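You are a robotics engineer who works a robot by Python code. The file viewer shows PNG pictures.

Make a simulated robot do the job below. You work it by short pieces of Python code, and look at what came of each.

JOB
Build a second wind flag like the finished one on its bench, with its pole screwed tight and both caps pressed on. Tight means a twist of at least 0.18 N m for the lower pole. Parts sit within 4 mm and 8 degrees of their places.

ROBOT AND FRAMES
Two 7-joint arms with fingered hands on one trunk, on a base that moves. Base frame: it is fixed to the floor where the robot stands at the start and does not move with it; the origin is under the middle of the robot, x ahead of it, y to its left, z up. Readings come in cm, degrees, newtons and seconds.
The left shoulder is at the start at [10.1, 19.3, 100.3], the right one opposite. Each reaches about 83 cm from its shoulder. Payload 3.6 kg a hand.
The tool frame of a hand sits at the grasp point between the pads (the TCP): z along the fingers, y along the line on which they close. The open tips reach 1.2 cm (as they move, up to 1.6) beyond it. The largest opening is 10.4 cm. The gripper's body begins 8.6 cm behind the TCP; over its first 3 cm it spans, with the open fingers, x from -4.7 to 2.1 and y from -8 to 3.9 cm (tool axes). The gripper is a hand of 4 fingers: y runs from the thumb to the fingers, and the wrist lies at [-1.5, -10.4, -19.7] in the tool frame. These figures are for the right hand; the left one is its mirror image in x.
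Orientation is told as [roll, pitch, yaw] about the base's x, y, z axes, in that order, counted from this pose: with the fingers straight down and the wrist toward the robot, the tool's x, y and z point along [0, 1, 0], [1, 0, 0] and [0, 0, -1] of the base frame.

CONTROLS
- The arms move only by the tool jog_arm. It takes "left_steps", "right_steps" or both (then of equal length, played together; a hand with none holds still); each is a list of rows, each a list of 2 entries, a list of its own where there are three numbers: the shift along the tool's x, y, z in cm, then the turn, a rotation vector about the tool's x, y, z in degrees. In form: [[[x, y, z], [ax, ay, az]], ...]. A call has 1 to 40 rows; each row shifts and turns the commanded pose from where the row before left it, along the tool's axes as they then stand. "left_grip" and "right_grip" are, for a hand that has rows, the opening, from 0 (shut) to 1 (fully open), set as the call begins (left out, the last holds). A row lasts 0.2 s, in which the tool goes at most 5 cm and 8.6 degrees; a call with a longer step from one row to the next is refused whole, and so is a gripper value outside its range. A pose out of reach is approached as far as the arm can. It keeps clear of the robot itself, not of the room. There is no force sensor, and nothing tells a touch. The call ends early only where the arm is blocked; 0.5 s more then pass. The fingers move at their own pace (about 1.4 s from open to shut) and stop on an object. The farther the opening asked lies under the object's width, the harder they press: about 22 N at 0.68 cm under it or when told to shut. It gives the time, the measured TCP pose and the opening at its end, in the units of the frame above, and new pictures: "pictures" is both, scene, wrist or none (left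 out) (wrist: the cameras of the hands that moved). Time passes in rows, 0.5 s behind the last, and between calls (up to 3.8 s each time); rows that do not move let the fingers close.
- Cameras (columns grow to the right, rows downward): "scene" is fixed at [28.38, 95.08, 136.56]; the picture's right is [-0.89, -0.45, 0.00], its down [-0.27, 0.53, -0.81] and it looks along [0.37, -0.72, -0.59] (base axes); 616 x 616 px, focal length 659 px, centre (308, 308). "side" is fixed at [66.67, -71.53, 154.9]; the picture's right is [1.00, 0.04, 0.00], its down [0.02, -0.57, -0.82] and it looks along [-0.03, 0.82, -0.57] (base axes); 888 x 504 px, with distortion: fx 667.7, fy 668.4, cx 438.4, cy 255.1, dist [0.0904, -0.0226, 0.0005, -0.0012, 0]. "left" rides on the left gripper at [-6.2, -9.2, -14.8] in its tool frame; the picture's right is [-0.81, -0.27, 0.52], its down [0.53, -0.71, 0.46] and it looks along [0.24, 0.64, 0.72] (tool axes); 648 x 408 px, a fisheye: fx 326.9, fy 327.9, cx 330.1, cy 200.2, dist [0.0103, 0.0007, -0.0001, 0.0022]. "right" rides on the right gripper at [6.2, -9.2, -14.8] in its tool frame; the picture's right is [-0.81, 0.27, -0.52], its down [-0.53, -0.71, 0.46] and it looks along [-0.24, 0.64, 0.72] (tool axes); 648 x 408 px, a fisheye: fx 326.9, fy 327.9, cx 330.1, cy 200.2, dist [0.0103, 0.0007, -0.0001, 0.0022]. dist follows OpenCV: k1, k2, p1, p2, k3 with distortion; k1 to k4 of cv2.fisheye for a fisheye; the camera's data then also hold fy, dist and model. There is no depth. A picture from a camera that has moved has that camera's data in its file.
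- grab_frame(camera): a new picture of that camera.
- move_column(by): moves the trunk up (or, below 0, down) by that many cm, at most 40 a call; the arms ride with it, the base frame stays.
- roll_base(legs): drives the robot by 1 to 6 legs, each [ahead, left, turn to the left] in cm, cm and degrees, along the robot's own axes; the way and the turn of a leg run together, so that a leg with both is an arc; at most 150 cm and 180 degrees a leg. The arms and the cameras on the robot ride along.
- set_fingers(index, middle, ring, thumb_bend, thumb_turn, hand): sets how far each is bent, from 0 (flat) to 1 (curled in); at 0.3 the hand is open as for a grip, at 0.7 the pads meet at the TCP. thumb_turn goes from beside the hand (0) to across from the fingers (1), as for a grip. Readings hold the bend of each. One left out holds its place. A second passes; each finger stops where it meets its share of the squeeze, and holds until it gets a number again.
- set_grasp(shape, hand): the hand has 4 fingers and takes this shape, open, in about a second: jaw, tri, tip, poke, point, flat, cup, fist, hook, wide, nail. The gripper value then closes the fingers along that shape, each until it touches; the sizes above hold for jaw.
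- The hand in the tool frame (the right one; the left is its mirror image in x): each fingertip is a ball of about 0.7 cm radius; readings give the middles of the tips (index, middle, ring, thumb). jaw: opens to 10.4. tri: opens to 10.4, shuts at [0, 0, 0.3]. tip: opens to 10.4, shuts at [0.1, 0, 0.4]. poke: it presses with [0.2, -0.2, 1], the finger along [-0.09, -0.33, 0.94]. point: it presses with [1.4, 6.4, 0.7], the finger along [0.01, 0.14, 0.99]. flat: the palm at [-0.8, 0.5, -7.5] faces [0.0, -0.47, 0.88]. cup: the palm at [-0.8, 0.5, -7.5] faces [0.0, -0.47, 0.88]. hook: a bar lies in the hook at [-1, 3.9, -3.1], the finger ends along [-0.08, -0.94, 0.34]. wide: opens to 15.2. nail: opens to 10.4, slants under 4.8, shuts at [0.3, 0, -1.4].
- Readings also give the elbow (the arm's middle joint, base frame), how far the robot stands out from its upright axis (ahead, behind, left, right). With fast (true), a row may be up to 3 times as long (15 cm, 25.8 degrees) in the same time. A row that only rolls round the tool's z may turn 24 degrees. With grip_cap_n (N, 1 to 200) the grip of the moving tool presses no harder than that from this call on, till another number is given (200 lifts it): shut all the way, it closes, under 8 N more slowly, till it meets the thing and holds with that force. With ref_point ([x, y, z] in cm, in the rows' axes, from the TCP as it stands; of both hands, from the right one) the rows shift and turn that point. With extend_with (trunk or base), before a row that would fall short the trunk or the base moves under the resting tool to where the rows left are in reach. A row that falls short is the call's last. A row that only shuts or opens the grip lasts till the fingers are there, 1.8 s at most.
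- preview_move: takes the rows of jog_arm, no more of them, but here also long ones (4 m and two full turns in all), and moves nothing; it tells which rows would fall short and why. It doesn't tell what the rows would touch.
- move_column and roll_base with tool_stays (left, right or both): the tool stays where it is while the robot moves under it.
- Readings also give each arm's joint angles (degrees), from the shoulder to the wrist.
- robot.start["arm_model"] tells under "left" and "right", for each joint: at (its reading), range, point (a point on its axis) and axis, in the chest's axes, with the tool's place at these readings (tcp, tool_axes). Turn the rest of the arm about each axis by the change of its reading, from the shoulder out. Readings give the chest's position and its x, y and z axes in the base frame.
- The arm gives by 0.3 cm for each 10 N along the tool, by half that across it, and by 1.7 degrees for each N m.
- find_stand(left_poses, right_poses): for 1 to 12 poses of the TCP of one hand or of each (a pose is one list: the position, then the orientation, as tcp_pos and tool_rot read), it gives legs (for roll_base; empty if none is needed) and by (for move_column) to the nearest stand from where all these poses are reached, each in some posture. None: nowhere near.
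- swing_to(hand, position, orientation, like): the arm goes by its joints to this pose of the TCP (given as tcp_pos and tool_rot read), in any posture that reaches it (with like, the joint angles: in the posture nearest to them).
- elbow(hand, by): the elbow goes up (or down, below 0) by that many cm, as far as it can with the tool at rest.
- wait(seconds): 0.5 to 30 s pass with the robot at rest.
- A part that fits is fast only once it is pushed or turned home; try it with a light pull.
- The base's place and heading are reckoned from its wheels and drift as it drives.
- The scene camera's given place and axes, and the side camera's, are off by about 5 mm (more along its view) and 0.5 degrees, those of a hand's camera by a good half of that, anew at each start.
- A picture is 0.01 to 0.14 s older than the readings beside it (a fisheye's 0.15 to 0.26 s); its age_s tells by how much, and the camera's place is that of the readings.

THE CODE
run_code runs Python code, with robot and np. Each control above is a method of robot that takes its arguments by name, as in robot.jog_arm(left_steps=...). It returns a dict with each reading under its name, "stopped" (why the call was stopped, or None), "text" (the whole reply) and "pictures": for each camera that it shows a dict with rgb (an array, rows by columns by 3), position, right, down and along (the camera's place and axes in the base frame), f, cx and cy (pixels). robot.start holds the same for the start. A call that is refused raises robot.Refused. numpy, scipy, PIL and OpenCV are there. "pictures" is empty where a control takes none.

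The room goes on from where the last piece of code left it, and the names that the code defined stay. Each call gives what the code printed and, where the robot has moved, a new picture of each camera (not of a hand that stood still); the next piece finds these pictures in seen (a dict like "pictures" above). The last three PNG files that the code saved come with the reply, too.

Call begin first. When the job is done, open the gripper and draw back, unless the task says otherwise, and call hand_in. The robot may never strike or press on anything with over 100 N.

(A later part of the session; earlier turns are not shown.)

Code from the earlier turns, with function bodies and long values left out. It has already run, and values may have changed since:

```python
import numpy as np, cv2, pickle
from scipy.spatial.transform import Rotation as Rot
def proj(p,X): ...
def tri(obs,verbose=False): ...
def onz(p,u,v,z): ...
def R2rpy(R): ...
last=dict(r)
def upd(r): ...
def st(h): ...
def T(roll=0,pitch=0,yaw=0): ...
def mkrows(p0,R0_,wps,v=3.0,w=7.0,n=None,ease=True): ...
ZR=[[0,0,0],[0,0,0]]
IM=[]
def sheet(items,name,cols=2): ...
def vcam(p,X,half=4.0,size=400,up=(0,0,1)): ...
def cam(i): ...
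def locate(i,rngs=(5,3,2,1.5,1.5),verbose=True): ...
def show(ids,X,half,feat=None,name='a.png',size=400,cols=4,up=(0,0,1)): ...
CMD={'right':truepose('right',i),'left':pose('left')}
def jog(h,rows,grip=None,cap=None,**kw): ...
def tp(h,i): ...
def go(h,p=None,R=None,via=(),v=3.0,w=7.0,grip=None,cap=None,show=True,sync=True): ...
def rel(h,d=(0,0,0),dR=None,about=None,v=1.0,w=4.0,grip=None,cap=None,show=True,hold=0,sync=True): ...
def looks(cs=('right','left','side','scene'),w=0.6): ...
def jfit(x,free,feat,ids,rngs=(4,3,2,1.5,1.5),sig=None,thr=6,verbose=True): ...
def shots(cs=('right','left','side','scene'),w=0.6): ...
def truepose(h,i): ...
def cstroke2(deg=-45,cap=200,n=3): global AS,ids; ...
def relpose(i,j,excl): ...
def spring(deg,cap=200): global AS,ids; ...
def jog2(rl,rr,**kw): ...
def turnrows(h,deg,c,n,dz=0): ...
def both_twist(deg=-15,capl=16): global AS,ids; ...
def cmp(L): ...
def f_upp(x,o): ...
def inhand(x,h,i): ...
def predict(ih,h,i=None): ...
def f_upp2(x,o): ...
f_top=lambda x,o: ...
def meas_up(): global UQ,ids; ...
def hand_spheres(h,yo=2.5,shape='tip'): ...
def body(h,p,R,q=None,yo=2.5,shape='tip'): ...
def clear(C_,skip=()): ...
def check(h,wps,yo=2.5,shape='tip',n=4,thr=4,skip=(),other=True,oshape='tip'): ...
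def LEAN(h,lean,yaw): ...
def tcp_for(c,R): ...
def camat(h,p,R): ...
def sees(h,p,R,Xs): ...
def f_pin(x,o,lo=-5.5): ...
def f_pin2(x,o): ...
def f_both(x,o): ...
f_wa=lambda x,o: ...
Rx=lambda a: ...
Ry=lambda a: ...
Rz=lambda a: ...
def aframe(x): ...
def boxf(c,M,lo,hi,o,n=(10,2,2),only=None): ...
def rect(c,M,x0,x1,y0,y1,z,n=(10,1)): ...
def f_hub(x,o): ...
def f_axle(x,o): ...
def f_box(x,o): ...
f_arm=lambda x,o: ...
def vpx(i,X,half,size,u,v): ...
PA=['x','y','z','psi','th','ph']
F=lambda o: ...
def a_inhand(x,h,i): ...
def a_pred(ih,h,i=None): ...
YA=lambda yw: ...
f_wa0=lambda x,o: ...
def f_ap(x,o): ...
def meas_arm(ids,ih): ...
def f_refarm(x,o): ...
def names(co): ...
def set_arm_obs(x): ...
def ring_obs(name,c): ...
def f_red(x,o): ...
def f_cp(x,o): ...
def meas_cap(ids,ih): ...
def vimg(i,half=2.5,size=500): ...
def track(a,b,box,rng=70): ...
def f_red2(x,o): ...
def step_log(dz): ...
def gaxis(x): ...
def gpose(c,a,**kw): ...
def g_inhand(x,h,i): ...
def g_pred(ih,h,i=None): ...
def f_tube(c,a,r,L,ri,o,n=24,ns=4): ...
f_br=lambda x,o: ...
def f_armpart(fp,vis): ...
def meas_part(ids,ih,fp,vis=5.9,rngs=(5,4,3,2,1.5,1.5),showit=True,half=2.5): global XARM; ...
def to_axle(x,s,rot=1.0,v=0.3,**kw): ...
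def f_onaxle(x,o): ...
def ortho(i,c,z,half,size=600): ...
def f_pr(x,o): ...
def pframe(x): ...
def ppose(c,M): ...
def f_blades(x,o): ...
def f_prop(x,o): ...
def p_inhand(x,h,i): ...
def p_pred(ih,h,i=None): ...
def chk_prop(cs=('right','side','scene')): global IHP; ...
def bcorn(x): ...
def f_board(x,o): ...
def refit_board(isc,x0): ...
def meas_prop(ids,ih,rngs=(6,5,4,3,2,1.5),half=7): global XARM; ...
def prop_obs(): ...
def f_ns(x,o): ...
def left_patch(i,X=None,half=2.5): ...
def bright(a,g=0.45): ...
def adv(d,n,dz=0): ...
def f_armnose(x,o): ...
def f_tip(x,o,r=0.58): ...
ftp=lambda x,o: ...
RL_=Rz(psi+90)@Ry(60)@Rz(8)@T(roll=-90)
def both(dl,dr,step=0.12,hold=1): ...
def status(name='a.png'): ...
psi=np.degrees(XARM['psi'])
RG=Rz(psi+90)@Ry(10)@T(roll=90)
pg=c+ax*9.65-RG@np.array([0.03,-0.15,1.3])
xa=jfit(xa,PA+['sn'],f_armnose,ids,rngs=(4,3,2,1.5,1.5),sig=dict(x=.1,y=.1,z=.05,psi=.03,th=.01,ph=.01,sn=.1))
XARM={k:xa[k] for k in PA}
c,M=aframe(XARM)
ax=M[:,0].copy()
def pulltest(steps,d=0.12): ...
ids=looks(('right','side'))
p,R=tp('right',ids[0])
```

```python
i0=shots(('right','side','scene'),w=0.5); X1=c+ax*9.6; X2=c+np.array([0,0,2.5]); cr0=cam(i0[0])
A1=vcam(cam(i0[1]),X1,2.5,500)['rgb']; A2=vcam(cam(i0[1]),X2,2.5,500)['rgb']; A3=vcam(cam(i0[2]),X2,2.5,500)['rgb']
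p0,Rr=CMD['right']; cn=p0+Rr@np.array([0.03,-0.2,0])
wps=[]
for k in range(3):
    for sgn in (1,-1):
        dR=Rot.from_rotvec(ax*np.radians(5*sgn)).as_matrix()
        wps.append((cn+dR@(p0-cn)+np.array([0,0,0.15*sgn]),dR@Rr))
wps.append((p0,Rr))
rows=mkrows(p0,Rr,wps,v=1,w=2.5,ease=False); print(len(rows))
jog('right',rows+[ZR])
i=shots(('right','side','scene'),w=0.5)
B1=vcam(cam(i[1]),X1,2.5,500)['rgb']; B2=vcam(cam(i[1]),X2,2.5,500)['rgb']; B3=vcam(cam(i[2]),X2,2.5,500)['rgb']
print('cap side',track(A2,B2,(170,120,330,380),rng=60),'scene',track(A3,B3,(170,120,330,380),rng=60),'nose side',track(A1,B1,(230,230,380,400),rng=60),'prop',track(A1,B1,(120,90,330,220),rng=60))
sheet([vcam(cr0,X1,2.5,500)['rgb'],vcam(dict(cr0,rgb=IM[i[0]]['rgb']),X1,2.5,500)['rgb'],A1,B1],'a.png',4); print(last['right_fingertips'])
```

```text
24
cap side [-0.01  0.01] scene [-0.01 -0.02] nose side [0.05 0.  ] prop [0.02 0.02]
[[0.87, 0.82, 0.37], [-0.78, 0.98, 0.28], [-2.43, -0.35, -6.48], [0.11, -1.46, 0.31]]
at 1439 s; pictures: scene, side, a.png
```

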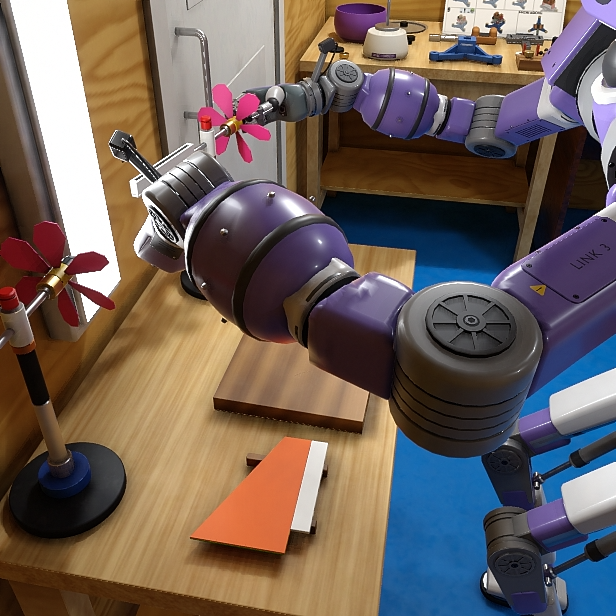

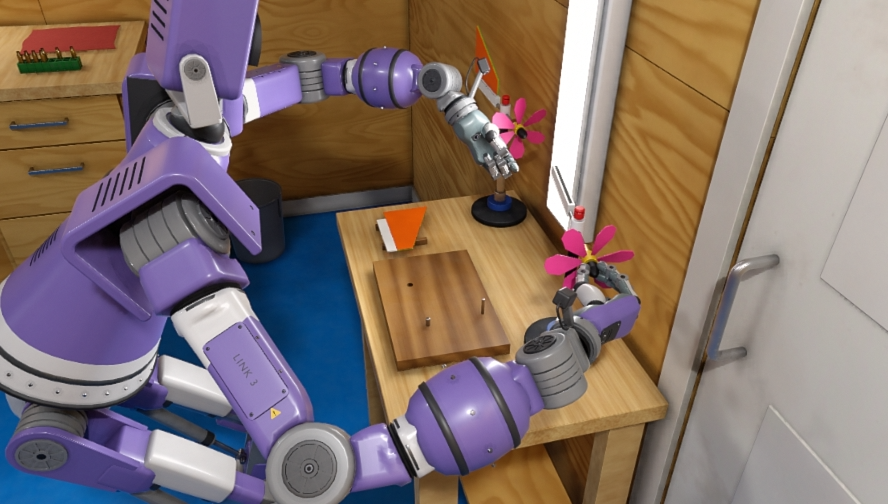

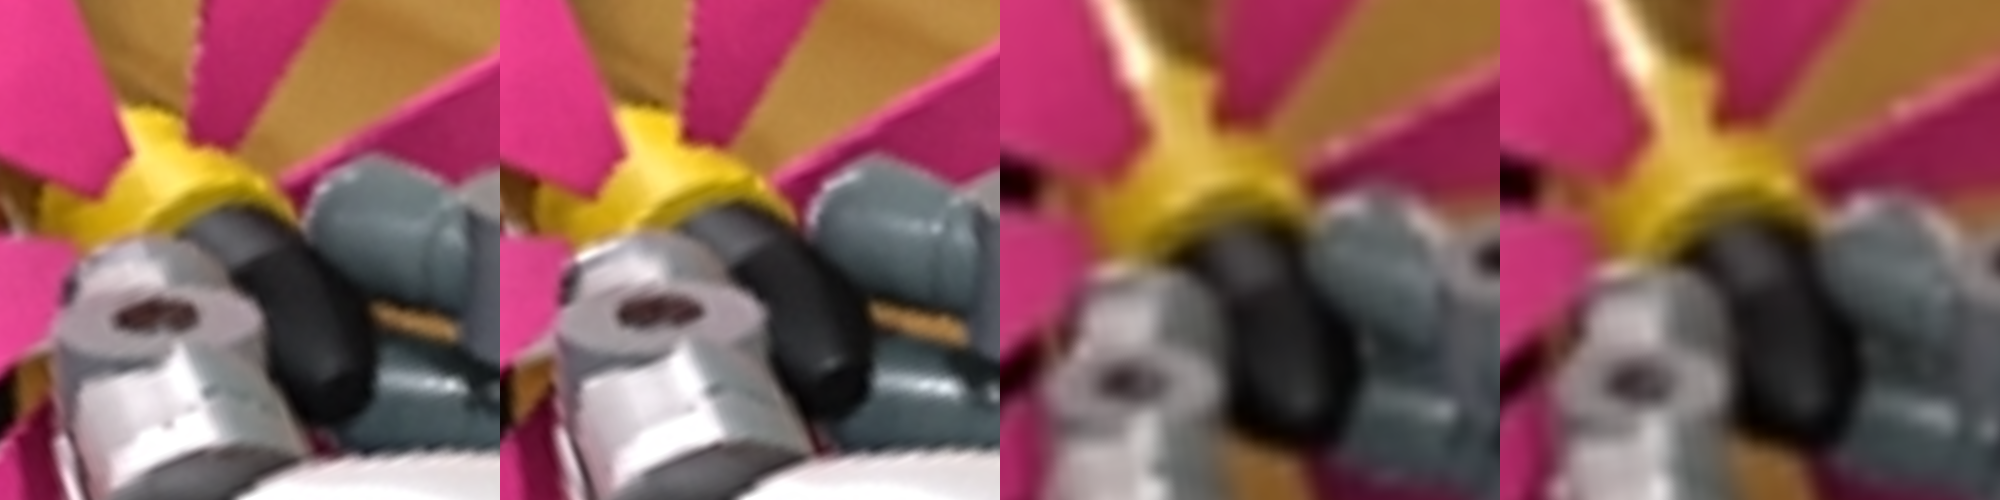

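```python
rel('right',-ax*0.62,v=0.08,show=False,sync=False,hold=1)
go('left',(76,15,101),RL_,via=[((81,15.2,100),RL_)],v=1.5)
rel('right',(0,0,0),Rz(10.6),about=c,v=0.25,w=1.2,hold=1)
ids=looks()
xa=jfit(dict(xa,psi=np.radians(-90.3)),PA,f_armnose,ids,rngs=(5,4,3,2,1.5,1.5),sig=dict(x=.1,y=.1,z=.05,psi=.03,th=.01,ph=.01,sn=.1))
XARM={k:xa[k] for k in PA}; c,M=aframe(XARM); ax=M[:,0].copy(); set_arm_obs(XARM); print(c,np.degrees(xa['psi']),np.degrees(xa['th']))
p,R=tp('right',ids[0]); print('TCP in arm frame',M.T@(p-c))
```

```text
left p [ 75.91  15.5  100.65] rpy [-75.7  58.8  20.4] w 0.03 q [111.2  66.2 -74.6 113.6 101.4 -45.9 123.2] elb [ 44.99  51.72 108.34]
  !! off command left [-0.09  0.5  -0.35] [ 0.45 -0.1   0.02]
right p [ 86.55 -17.92  98.85] rpy [89.7 10.  -0. ] w 0.97 q [ 73.3  41.6 -16.4  68.8 117.  -59.3  28.6] elb [ 47.9  -34.56  94.25]
loc 1386 right [ 0.14 -0.1  -0.21  0.14 -0.07  0.12] n 75 / 79
loc 1387 left [ 0.09  0.19  0.1  -0.46  0.26  0.02] n 70 / 79
{'x': 86.562, 'y': -6.968, 'z': 98.908, 'psi': -1.605, 'th': -0.006, 'ph': 0.014} sd 0.027 med 0.24 n 955 / 1177
[86.56 -6.97 98.91] -91.98750831057141 -0.319999851357741
right true [ 86.53 -18.12  98.91] [89.92  9.81 -0.26] true-cmd [-0.08 -0.03 -0.19] [-0.08 -0.19 -0.32]
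TCP in arm frame [11.14  0.35 -0.07]
at 1447 s; pictures: scene, right, left, side
```

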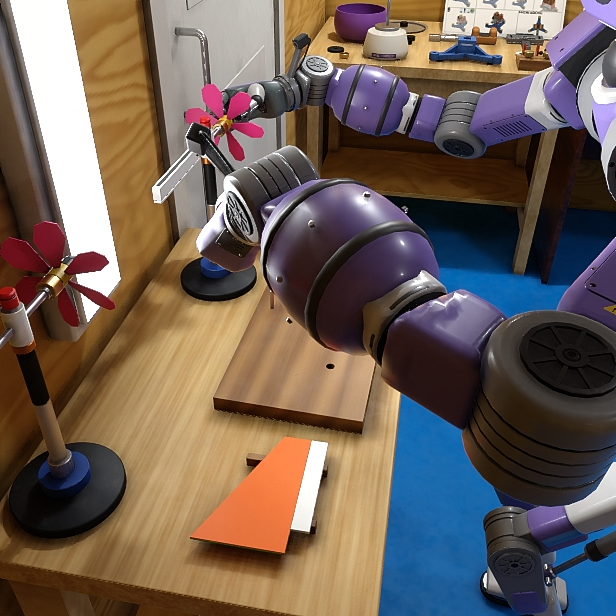

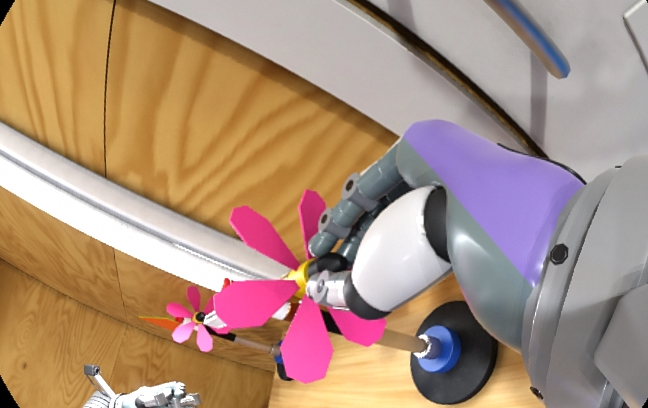

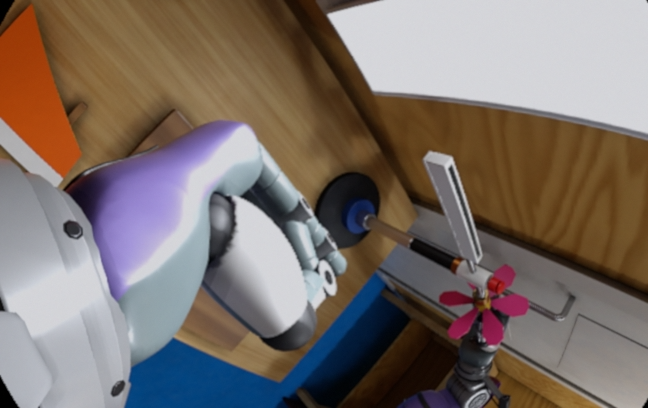

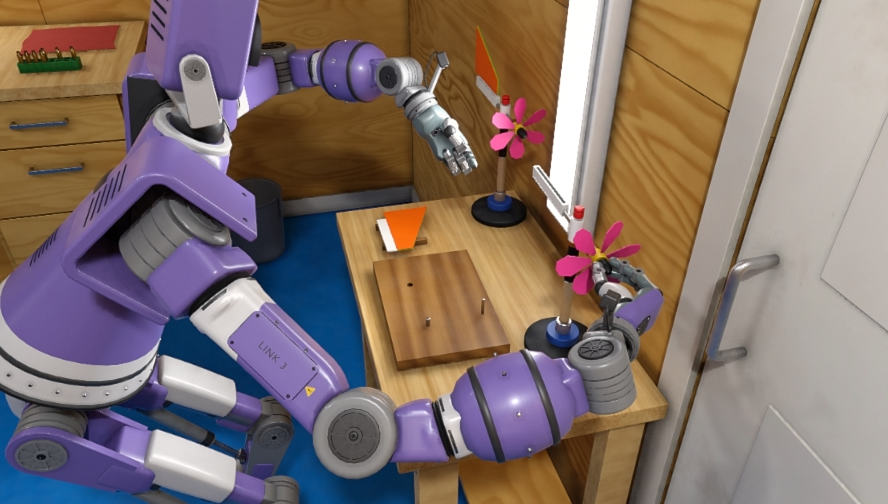

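```python
VP=[(63,29,75.9),(63,45,75.9),(75,45,75.9),(69,29,75.9),(69,37,75.9)]
for p_,R_ in [((66,40,86),T()),((62,42,85),T()),((62,44,84),T(pitch=10)),((64,46,84),T(pitch=10,yaw=10)),((60,42,80),T(pitch=-10)),((66,48,82),T(yaw=-40)),((72,50,82),T(yaw=-60))]:
    print(p_,R2rpy(R_),end=' '); sees('left',np.array(p_,float),R_,VP)
check('left',[((70,22,98),Rz(5)@Ry(20)@T(roll=-40)),((64,36,92),T()),((62,42,85),T())],yo=2.5,thr=5)
```

```text
(66, 40, 86) [0. 0. 0.] cam [ 57.1  33.5 100.8] [(532, 264, 'ok', 26.0), (353, 361, 'masked', 28.0), (316, 246, 'ok', 32.7), (491, 205, 'ok', 27.9), (410, 256, 'ok', 27.8)]
(62, 42, 85) [0. 0. 0.] cam [53.1 35.5 99.8] [(524, 204, 'ok', 26.7), (353, 307, 'ok', 27.5), (316, 202, 'masked', 33.8), (483, 154, 'ok', 29.4), (407, 203, 'ok', 28.7)]
(62, 44, 84) [ 0. 10.  0.] cam [ 55.8  37.5 100.1] [(533, 169, 'ok', 26.6), (361, 278, 'ok', 26.3), (311, 167, 'ok', 31.8), (489, 116, 'ok', 28.9), (412, 167, 'ok', 27.6)]
(64, 46, 84) [ 0. 10. 10.] cam [ 59.   38.5 100.1] [(587, 210, 'ok', 26.3), (392, 291, 'ok', 25.4), (354, 162, 'ok', 29.7), (550, 143, 'ok', 27.9), (463, 182, 'ok', 26.2)]
(60, 42, 80) [  0. -10.   0.] cam [48.6 35.5 93. ] [(512, 161, 'ok', 23.3), (319, 280, 'masked', 24.2), (300, 183, 'masked', 32.8), (468, 120, 'ok', 27.4), (387, 173, 'ok', 26.6)]
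(66, 48, 82) [  0.   0. -40.] cam [55.  48.8 96.8] [(490, 92, 'ok', 29.8), (427, 268, 'ok', 22.7), (305, 224, 'masked', 29.1), (429, 88, 'ok', 32.0), (399, 157, 'ok', 27.8)]
(72, 50, 82) [  0.   0. -60.] cam [61.9 54.5 96.8] [(480, 62, 'ok', 33.0), (501, 218, 'ok', 22.9), (347, 230, 'ok', 26.4), (422, 75, 'ok', 33.7), (422, 138, 'ok', 28.1)]
[70. 22. 98.] q [115.  73. -73. 118.  97. -62.  69.] err 0.01 {}
[64. 36. 92.] q [112.  94. -77. 138.  65. -66.  50.] err 0.01 {}
[62. 42. 85.] q [105. 103. -88. 133.  58. -47.  43.] err 0.00 {}
at 1447 s; pictures: none, as the robot has not moved
```

```python
check('left',[((70,22,98),Rz(5)@Ry(20)@T(roll=-40)),((67,38,92),T(pitch=5)),((65,45,84),T(pitch=10,yaw=0)),((72,50,83),T(yaw=-60))],yo=2.5,thr=5)
go('left',(65,45,84),T(pitch=10),via=[((70,22,98),Rz(5)@Ry(20)@T(roll=-40)),((67,38,92),T(pitch=5))],v=2.5,w=6)
iv=looks(('left','side','scene'))
go('left',(72,50,83),T(yaw=-60),v=2.5,w=6)
iv2=looks(('left',))
show([iv[0],iv2[0],iv[1],iv[2]],(69,37,75.5),11,None,name='a.png',size=800,cols=2)
```

```text
[70. 22. 98.] q [115.  73. -73. 118.  97. -62.  69.] err 0.01 {}
[67. 38. 92.] q [114.  88. -77. 127.  72. -69.  42.] err 0.00 {}
[65. 45. 84.] q [106.  93. -84. 117.  73. -56.  29.] err 0.00 {}
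[72. 50. 83.] q [104.  76. -80.  69. 125. -68. -76.] err 0.02 {}
left p [64.67 45.43 84.11] rpy [0.2 9.5 0.1] w 0.03 q [101.7  94.5 -80.2 117.6  73.  -54.8  28.9] elb [ 30.5   55.3  110.59]
loc 1390 left [ 0.06  0.07  0.15 -0.03  0.05  0.09] n 93 / 114
left p [71.82 50.39 83.08] rpy [  0.3   0.2 -59.8] w 0.03 q [ 99.6  75.7 -74.1  69.1 122.9 -69.7 -76.2] elb [ 39.72  53.89 106.93]
loc 1393 left [-0.08 -0.04  0.17 -0.19 -0.22  0.11] n 65 / 70
at 1457 s; pictures: scene, left, side, a.png
```

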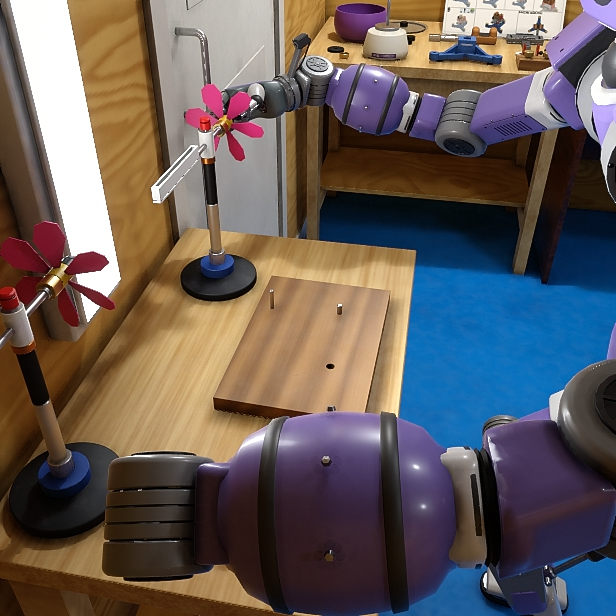

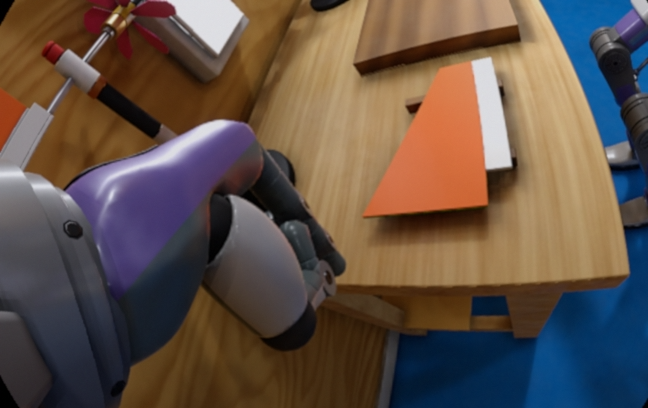

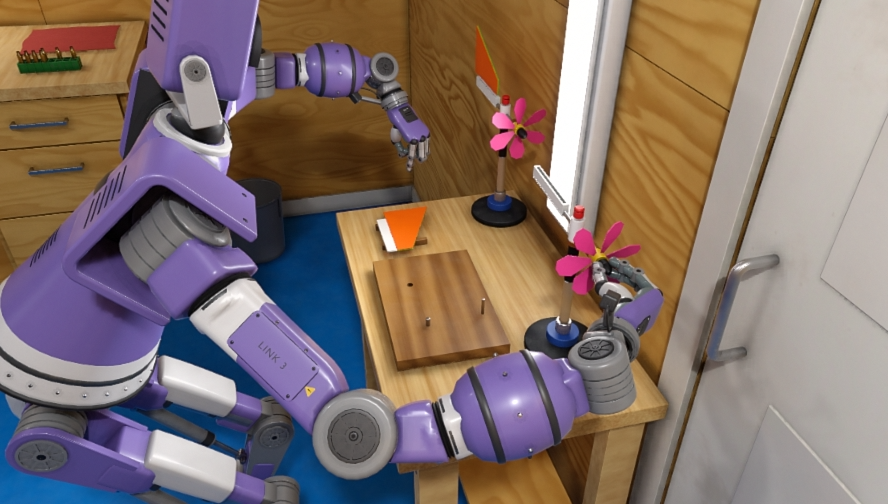

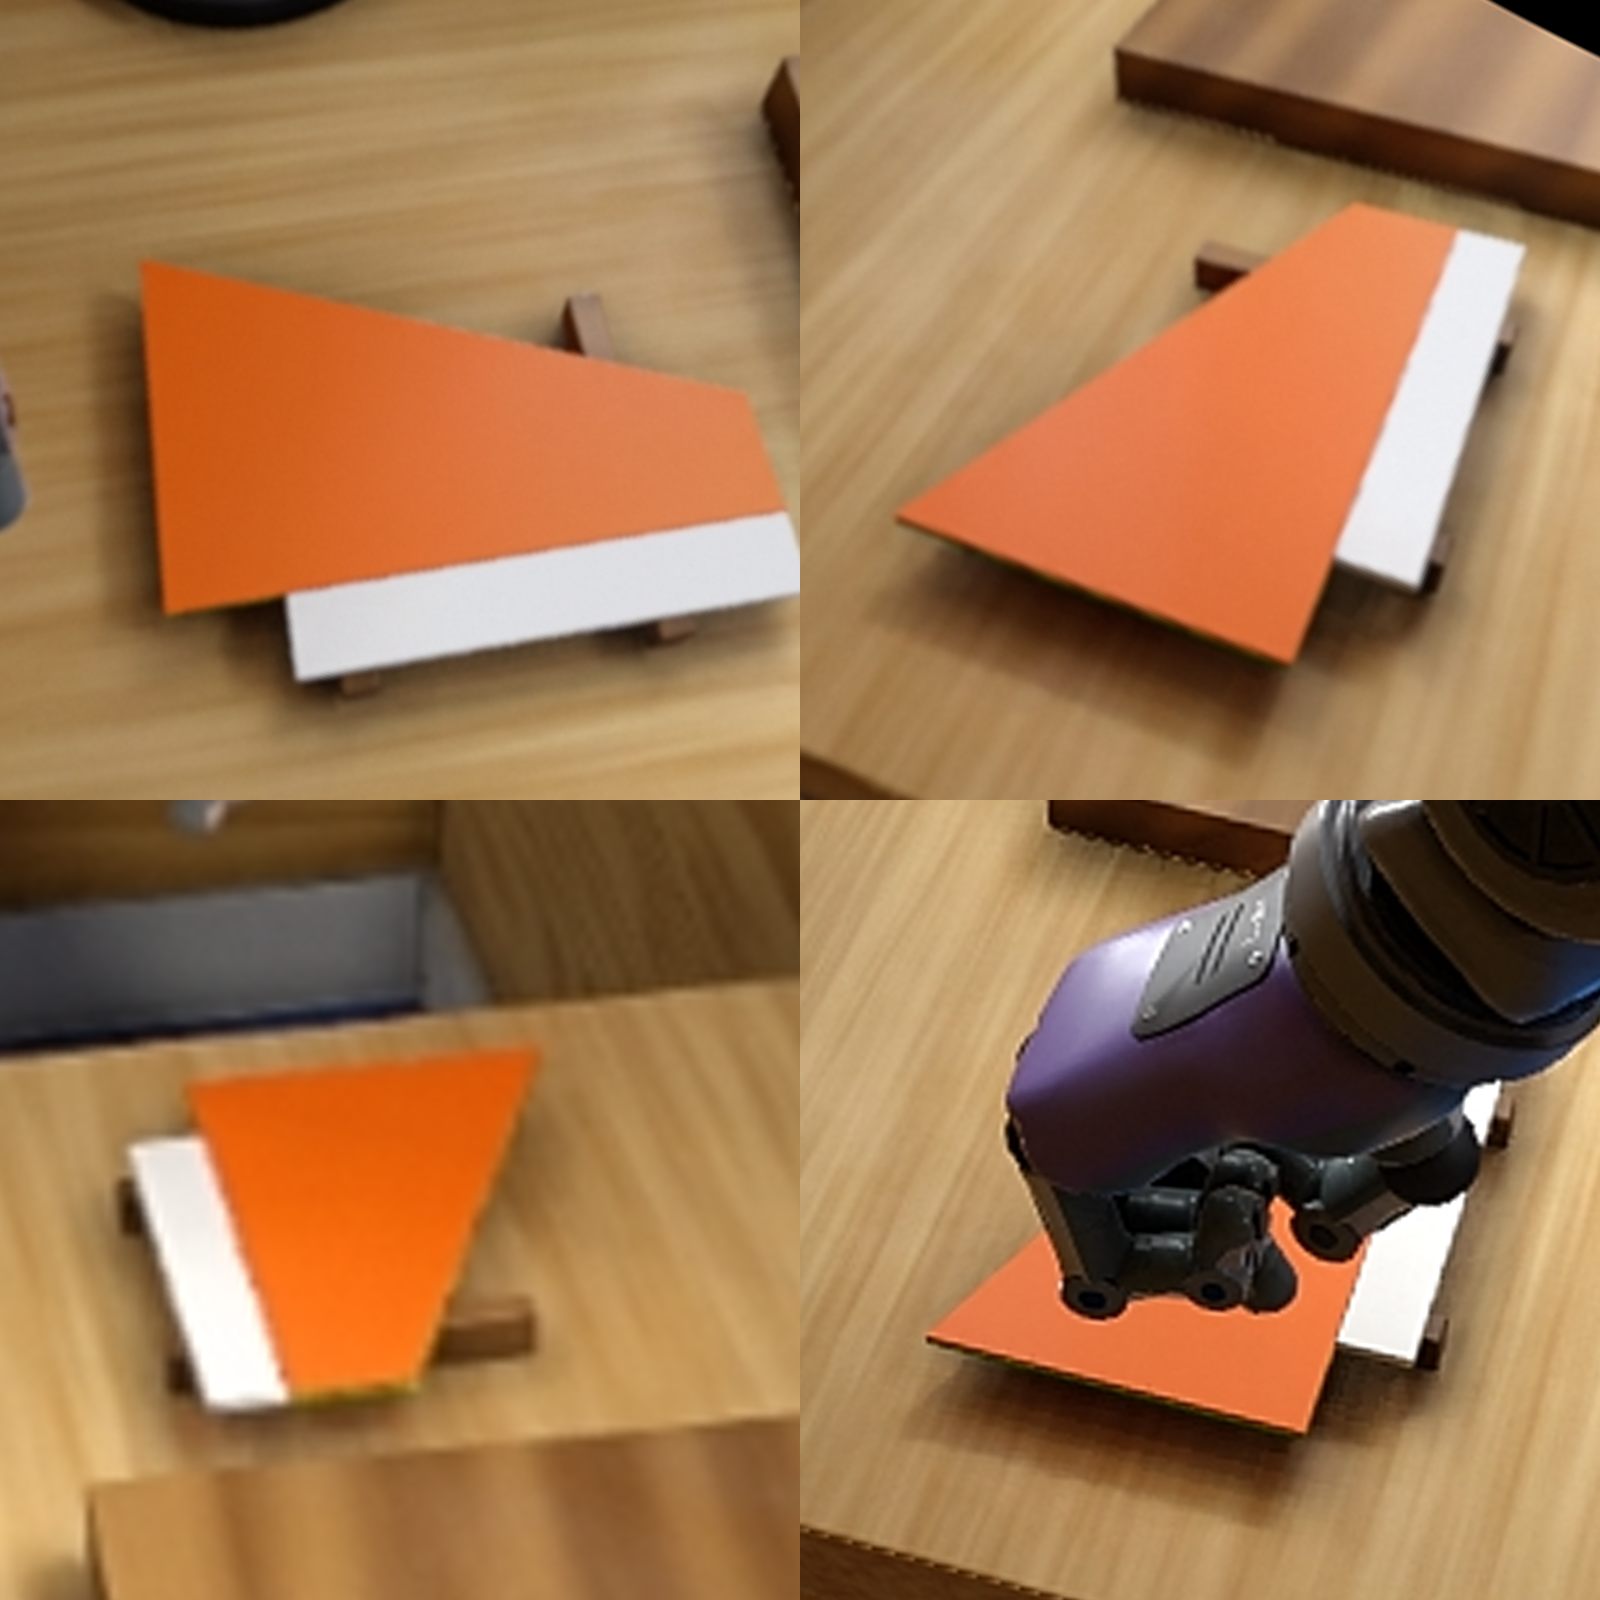

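```python
vs=[vcam(cam(i),(69,37,75.5),11,800) for i in [iv[0],iv2[0],iv[1],iv[2]]]
off=[(0,0),(800,0),(0,800),(800,800)]
def T3(d): return tri([(vs[k],u-off[k][0],v-off[k][1]) for k,(u,v) in d.items()],verbose=True)
VC={}
VC['A']=T3({0:(141,260),1:(897,516),2:(543,1047),3:(926,1337)})
VC['B']=T3({0:(746,394),1:(1357,203),2:(420,1382)})
VC['C']=T3({0:(787,511),1:(1457,230),2:(288,1392)})
VC['D']=T3({1:(1526,246),2:(205,1400)})
VC['E2']=T3({0:(298,681),1:(1421,588),2:(128,1143),3:(1415,1358)})
VC['E']=T3({0:(286,594),1:(1335,558),2:(205,1135),3:(1338,1348)})
VC['F']=T3({0:(167,613),1:(1293,660),2:(187,1083),3:(1307,1433)})
print('rails')
T3({0:(568,298),1:(1196,258)}); T3({0:(599,294),1:(1208,242),2:(533,1320)})
for k,(u,v) in {0:(340,686),1:(1441,563),3:(1440,1340)}.items(): print(onz(vs[k],u-off[k][0],v-off[k][1],75.6))
for k,(u,v) in {0:(377,680),1:(1452,541),3:(1447,1320)}.items(): print(onz(vs[k],u-off[k][0],v-off[k][1],75.6))
for k,(u,v) in {0:(654,630),1:(1510,346),3:(1510,1120)}.items(): print(onz(vs[k],u-off[k][0],v-off[k][1],75.6))
```

```text
[74.49 43.67 75.8 ] [[0.1, -0.0], [-4.7, 0.4], [-3.1, 2.1], [0.5, -2.2]]
[67.49 27.64 75.8 ] [[1.4, -1.4], [-3.1, -0.1], [-4.6, 0.9]]
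[64.1  27.74 75.89] [[-1.4, -1.1], [0.2, -0.9], [-1.3, 0.9]]
[61.96 27.77 75.94] [[-0.1, -0.0], [-0.1, 0.0]]
[61.95 40.69 75.94] [[-1.6, 0.1], [-4.1, -2.9], [-3.7, 1.2], [0.4, -0.3]]
[64.07 40.75 75.86] [[-2.2, 1.2], [-5.5, 1.4], [-5.8, 2.6], [-1.5, -6.2]]
[64.1  43.65 75.89] [[-0.4, 0.5], [-4.6, 1.2], [-4.6, 1.4], [-1.3, -3.8]]
rails
[71.34 31.67 75.48] [[0.0, 0.7], [-0.5, -0.4]]
[71.35 30.69 75.32] [[1.0, 2.0], [-1.0, -0.0], [1.0, -1.0]]
[61.71 39.7  75.6 ]
[61.58 39.66 75.6 ]
[61.51 39.71 75.6 ]
[61.7  38.79 75.6 ]
[61.48 38.94 75.6 ]
[61.49 39.03 75.6 ]
[61.74 31.83 75.6 ]
[61.53 31.83 75.6 ]
[61.48 31.81 75.6 ]
at 1457 s; pictures: none, as the robot has not moved
```

```python
Rhz=Ry(90)@T(roll=-90)
def Rpick(be,th): return Rz(-be)@Rx(th)@Rhz
def Rfin(be,ps=-90): return Rz(ps+90)@Ry(-90)@Rz(-be)@Rhz
for be in (0,15,30,45):
  for ps in (-90,-80):
    print('beta',be,'psi',ps)
    a_=np.array([np.cos(np.radians(ps)),np.sin(np.radians(ps)),0]); pf_=c-a_*20+np.array([0,0,9.0])
    check('left',[((72,50,80),Rpick(be,35)),((71,42.5,75.6),Rpick(be,33)),((71,42,82),Rpick(be,5)),((72,30,100),Ry(-45)@Rpick(be,0)),((78,17,111),Rfin(be,ps)),(pf_,Rfin(be,ps))],yo=0.9,shape='jaw',thr=5,skip=('vane','table','tail'))
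```

```text
beta 0 psi -90
[72. 50. 80.] q [107.  69. -89.  58. 110. -80.  76.] err 0.02 {}
[71.  42.5 75.6] q [102.  70. -91.  74. 110. -69.  87.] err 0.00 {}
[71. 42. 82.] q [ 96.  66. -82.  53. 138. -86.  66.] err 0.01 {}
[ 72.  30. 100.] q [ 99.  85. -72. 102. 147. -48.  56.] err 0.01 {}
[ 78.  17. 111.] q [ 98.  68. -61. 109. 144. -17.  31.] err 0.01 {}
[ 86.56  13.03 107.91] q [ 99.  50. -62.  88. 141. -21.  26.] err 0.00 {'rp2': (3.2, 21), 'rp3': (3.2, 21), 'lamp': (3.8, 2), 'rp4': (4.7, 21)}
beta 0 psi -80
[72. 50. 80.] q [107.  69. -89.  58. 110. -80.  76.] err 0.02 {}
[71.  42.5 75.6] q [102.  70. -91.  74. 110. -69.  87.] err 0.00 {}
[71. 42. 82.] q [ 96.  66. -82.  53. 138. -86.  66.] err 0.01 {}
[ 72.  30. 100.] q [ 99.  85. -72. 102. 147. -48.  56.] err 0.01 {}
[ 78.  17. 111.] q [126.  73. -95. 118. 131.   3.  49.] err 0.08 {}
[ 83.09  12.73 107.91] q [121.  60. -95. 108. 129.   8.  49.] err 0.00 {}
beta 15 psi -90
[72. 50. 80.] q [108.  62. -89.  48. 108. -87.  58.] err 0.02 {'refvane': (3.4, 23)}
[71.  42.5 75.6] q [103.  64. -90.  65. 110. -76.  70.] err 0.01 {'refvane': (3.8, 23)}
[71. 42. 82.] q [ 100.   51.  -83.   28.  129. -105.   50.] err 0.03 {'refvane': (4.2, 23)}
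[ 72.  30. 100.] q [105.  79. -70.  95. 135. -64.  58.] err 0.03 {'refvane': (4.3, 23)}
[ 78.  17. 111.] q [110.  68. -66. 109. 116. -28.  54.] err 0.01 {}
[ 86.56  13.03 107.91] q [108.  51. -67.  89. 116. -29.  46.] err 0.00 {'lamp': (3.8, 2)}
beta 15 psi -80
[72. 50. 80.] q [108.  62. -89.  48. 108. -87.  58.] err 0.02 {'refvane': (3.4, 23)}
[71.  42.5 75.6] q [103.  64. -90.  65. 110. -76.  70.] err 0.01 {'refvane': (3.8, 23)}
[71. 42. 82.] q [ 100.   51.  -83.   28.  129. -105.   50.] err 0.03 {'refvane': (4.2, 23)}
[ 72.  30. 100.] q [105.  79. -70.  95. 135. -64.  58.] err 0.03 {'refvane': (4.3, 23)}
[ 78.  17. 111.] q [110.  71. -67. 117.  82. -24.  91.] err 0.04 {}
[ 83.09  12.73 107.91] q [108.  58. -69. 108.  70. -23.  96.] err 0.01 {}
beta 30 psi -90
[72. 50. 80.] q [109.  54. -89.  36. 105. -92.  41.] err 0.02 {'refvane': (2.2, 23)}
[71.  42.5 75.6] q [104.  58. -89.  57. 107. -83.  55.] err 0.01 {'refvane': (2.6, 23)}
[71. 42. 82.] q [ 107.   41. -105.   14.  137. -112.   33.] err 1.76 {'refvane': (1.7, 22)}
[ 72.  30. 100.] q [128.  72. -91.  88. 132. -74.  53.] err 0.04 {'refvane': (1.4, 23)}
[ 78.  17. 111.] q [133.  66. -86. 108. 109. -36.  59.] err 0.01 {}
[ 86.56  13.03 107.91] q [128.  50. -86.  88. 111. -33.  52.] err 0.00 {'lamp': (3.8, 2)}
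beta 30 psi -80
[72. 50. 80.] q [109.  54. -89.  36. 105. -92.  41.] err 0.02 {'refvane': (2.2, 23)}
[71.  42.5 75.6] q [104.  58. -89.  57. 107. -83.  55.] err 0.01 {'refvane': (2.6, 23)}
[71. 42. 82.] q [ 107.   41. -105.   14.  137. -112.   33.] err 1.76 {'refvane': (1.7, 22)}
[ 72.  30. 100.] q [128.  72. -91.  88. 132. -74.  53.] err 0.04 {'refvane': (1.4, 23)}
[ 78.  17. 111.] q [135.  68. -87. 116.  86. -36.  87.] err 0.02 {}
[ 83.09  12.73 107.91] q [131.  57. -90. 107.  76. -32.  93.] err 0.00 {}
beta 45 psi -90
[72. 50. 80.] q [110.  46. -89.  25. 101. -95.  22.] err 0.05 {'refvane': (1.6, 23)}
[71.  42.5 75.6] q [104.  52. -89.  50. 103. -88.  40.] err 0.02 {'refvane': (2.0, 23)}
[71. 42. 82.] q [ 112.   36. -132.   16.  152. -112.   21.] err 3.48 {'refvane': (-1.7, 22)}
[ 72.  30. 100.] q [ 154.   62. -124.   83.  138.  -76.   42.] err 0.03 {'refvane': (-1.0, 22)}
[ 78.  17. 111.] q [ 164.   59. -118.  106.  113.  -37.   58.] err 0.01 {}
[ 86.56  13.03 107.91] q [ 151.   44. -113.   87.  117.  -33.   51.] err 0.01 {'lamp': (3.8, 2)}
beta 45 psi -80
[72. 50. 80.] q [110.  46. -89.  25. 101. -95.  22.] err 0.05 {'refvane': (1.6, 23)}
[71.  42.5 75.6] q [104.  52. -89.  50. 103. -88.  40.] err 0.02 {'refvane': (2.0, 23)}
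[71. 42. 82.] q [ 112.   36. -132.   16.  152. -112.   21.] err 3.48 {'refvane': (-1.7, 22)}
[ 72.  30. 100.] q [ 154.   62. -124.   83.  138.  -76.   42.] err 0.03 {'refvane': (-1.0, 22)}
[ 78.  17. 111.] q [ 167.   59. -119.  113.   94.  -38.   83.] err 0.02 {}
[ 83.09  12.73 107.91] q [ 158.   48. -119.  104.   88.  -32.   89.] err 0.00 {}
at 1457 s; pictures: none, as the robot has not moved
```

```python
jog('right',[ZR]*6,grip=0.25,cap=10); print(last['right_fingertips'])
rel('right',ax*4.0,v=0.5,show=False,sync=False)
go('right',(78,-23,102),None,v=1.5)
go('left',(71,49,81),Rpick(0,35),via=[((71,50,84),T(yaw=-80,roll=0))],v=2.0,w=6)
upd(robot.set_grasp(shape='jaw',hand='left'))
jog('left',[ZR]*7,grip=0.25,cap=15); print(last['left_fingertips'],last['left_gripper_width'])
print({k:v for k,v in last.items() if k.startswith('left') and 'bend' in k})
ids=looks()
p,R=tp('left',ids[1]); tips=np.array([p+R@np.array(t) for t in last['left_fingertips']]); print(tips)
show(ids,p,7,[tips],name='a.png',size=700,cols=2)
```

```text
[[0.83, 2.07, 0.43], [-0.78, 1.98, 0.39], [-2.52, -0.68, -5.63], [0.01, -2.1, 0.31]]
right p [ 77.99 -22.67 101.77] rpy [89.7  9.9  0. ] w 2.51 q [ 55.3  56.2  -4.7  86.9 127.  -57.6  32.7] elb [ 39.35 -40.03  95.34]
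left p [70.64 49.65 81.2 ] rpy [-0.4 54.6 89.9] w 0.03 q [110.4  72.7 -91.8  65.7 110.1 -78.8  79.1] elb [ 41.72  53.   107.9 ]
  !! off command left [-0.36  0.65  0.2 ] [ 0.4  -0.23  0.23]
[[-0.62, 1.97, 0.44], [1.07, 1.97, 0.42], [2.66, 2.16, 0.05], [-0.05, -2.0, 0.34]] 2.55
{'left_bend': [0.6, 0.6, 0.6, 0.61, 1.0]}
loc 1394 right [ 0.02 -0.06 -0.04  0.22 -0.06  0.27] n 102 / 122
loc 1395 left [ 0.33  0.33  0.13 -0.16 -0.06 -0.1 ] n 68 / 90
left true [70.82 49.15 81.07] [-0.21 54.64 89.98] true-cmd [-0.18  0.15  0.07] [ 0.36 -0.12  0.15]
[[71.44 49.94 79.21]
 [69.75 49.95 79.22]
 [68.16 50.36 79.27]
 [70.87 47.72 82.5 ]]
at 1475 s; pictures: scene, right, left, side, a.png
```

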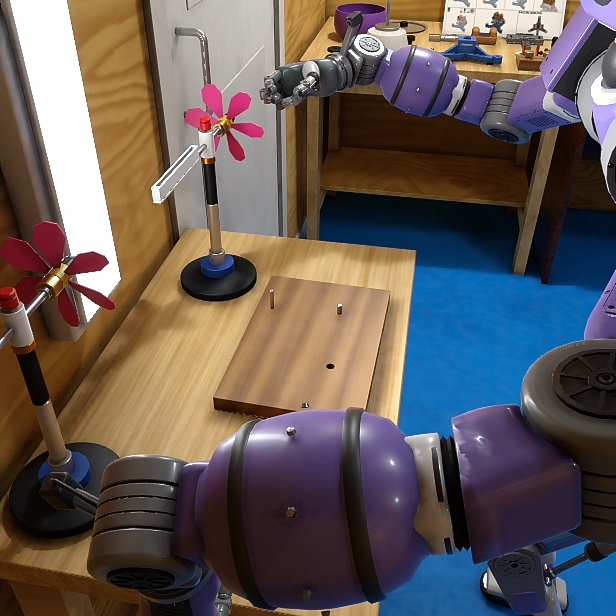

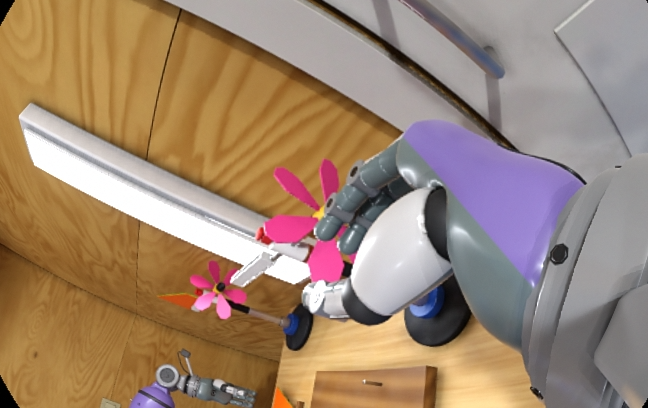

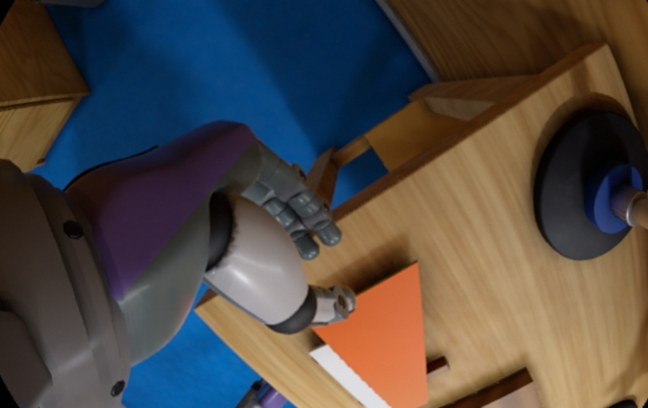

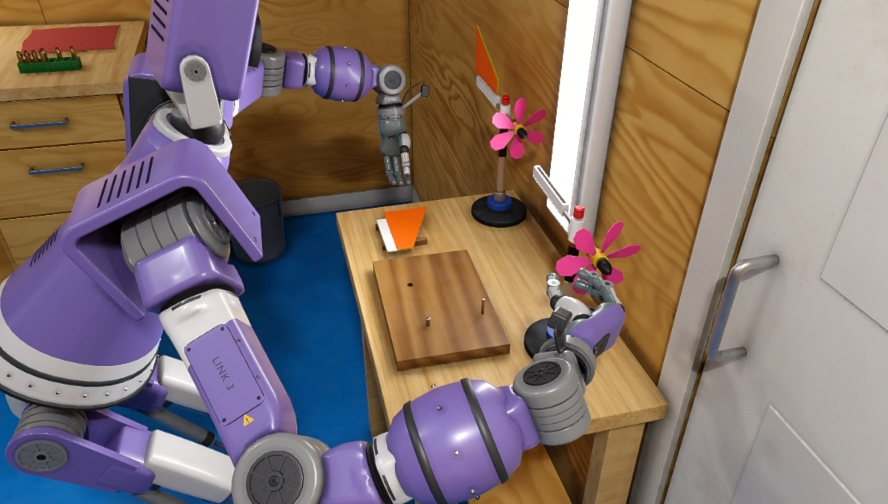

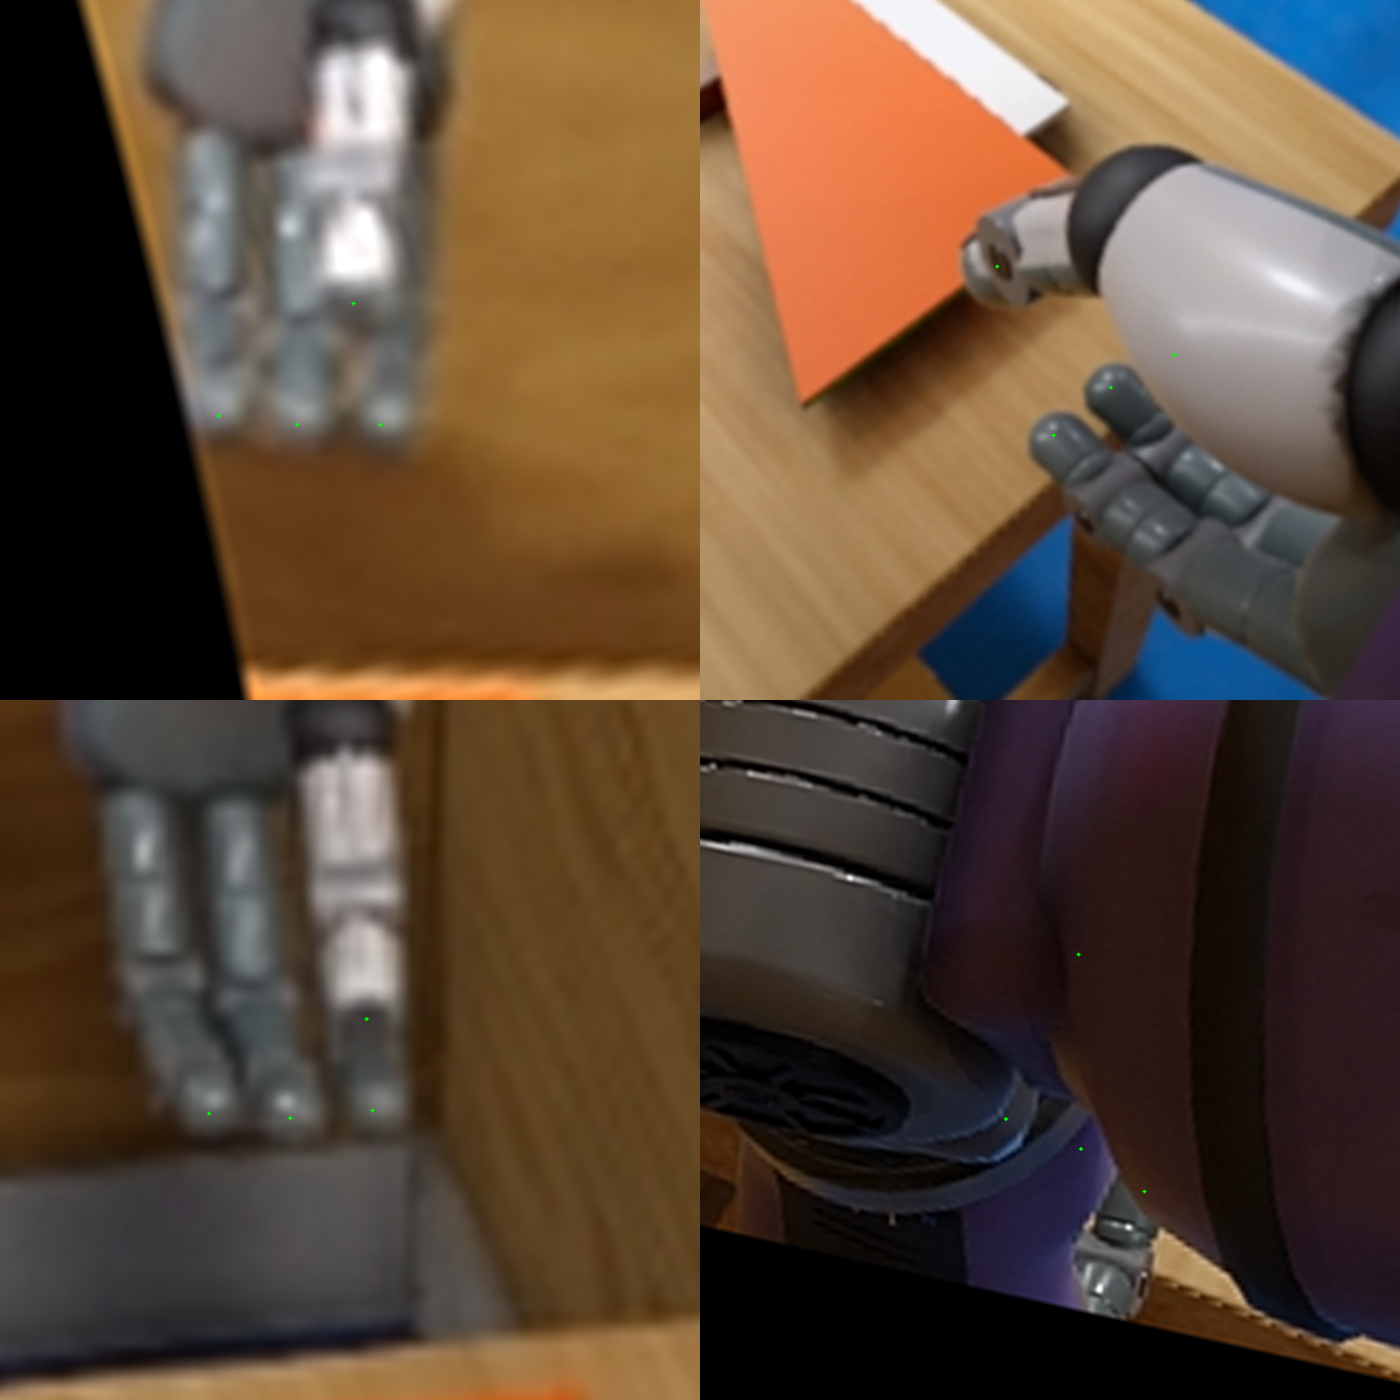

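```python
pl,Rl_=truepose('left',1252)
def toolplane(i,p,R,x0,yr=(-6,6),zr=(2,-10),s=70):
    ys=np.linspace(yr[0],yr[1],int((yr[1]-yr[0])*s)); zs=np.linspace(zr[1],zr[0],int((zr[0]-zr[1])*s))
    Y,Z=np.meshgrid(ys,zs); X=p+np.stack([np.full_like(Y,x0),Y,Z],-1)@R.T
    m=proj(cam(i),X.reshape(-1,3)).reshape(*Y.shape,2).astype(np.float32); im=cv2.remap(IM[i]['rgb'],m[...,0],m[...,1],cv2.INTER_CUBIC).copy()
    for y in range(yr[0],yr[1]+1): cv2.line(im,(int((y-yr[0])*s),0),(int((y-yr[0])*s),im.shape[0]),(0,255,0) if y==0 else (0,120,0),1)
    for z in range(zr[1],zr[0]+1): cv2.line(im,(0,int((z-zr[1])*s)),(im.shape[1],int((z-zr[1])*s)),(0,255,0) if z==0 else (0,120,0),1)
    return im
print(Rl_.T@(cam(1251)['position']-pl),Rl_.T@(cam(1266)['position']-pl))
sheet([toolplane(1251,pl,Rl_,-0.9),toolplane(1266,pl,Rl_,-0.9)],'a.png',2)
```

```text
[-29.04  -1.15  -0.33] [-27.07  -1.96  -0.39]
at 1475 s; pictures: a.png
```

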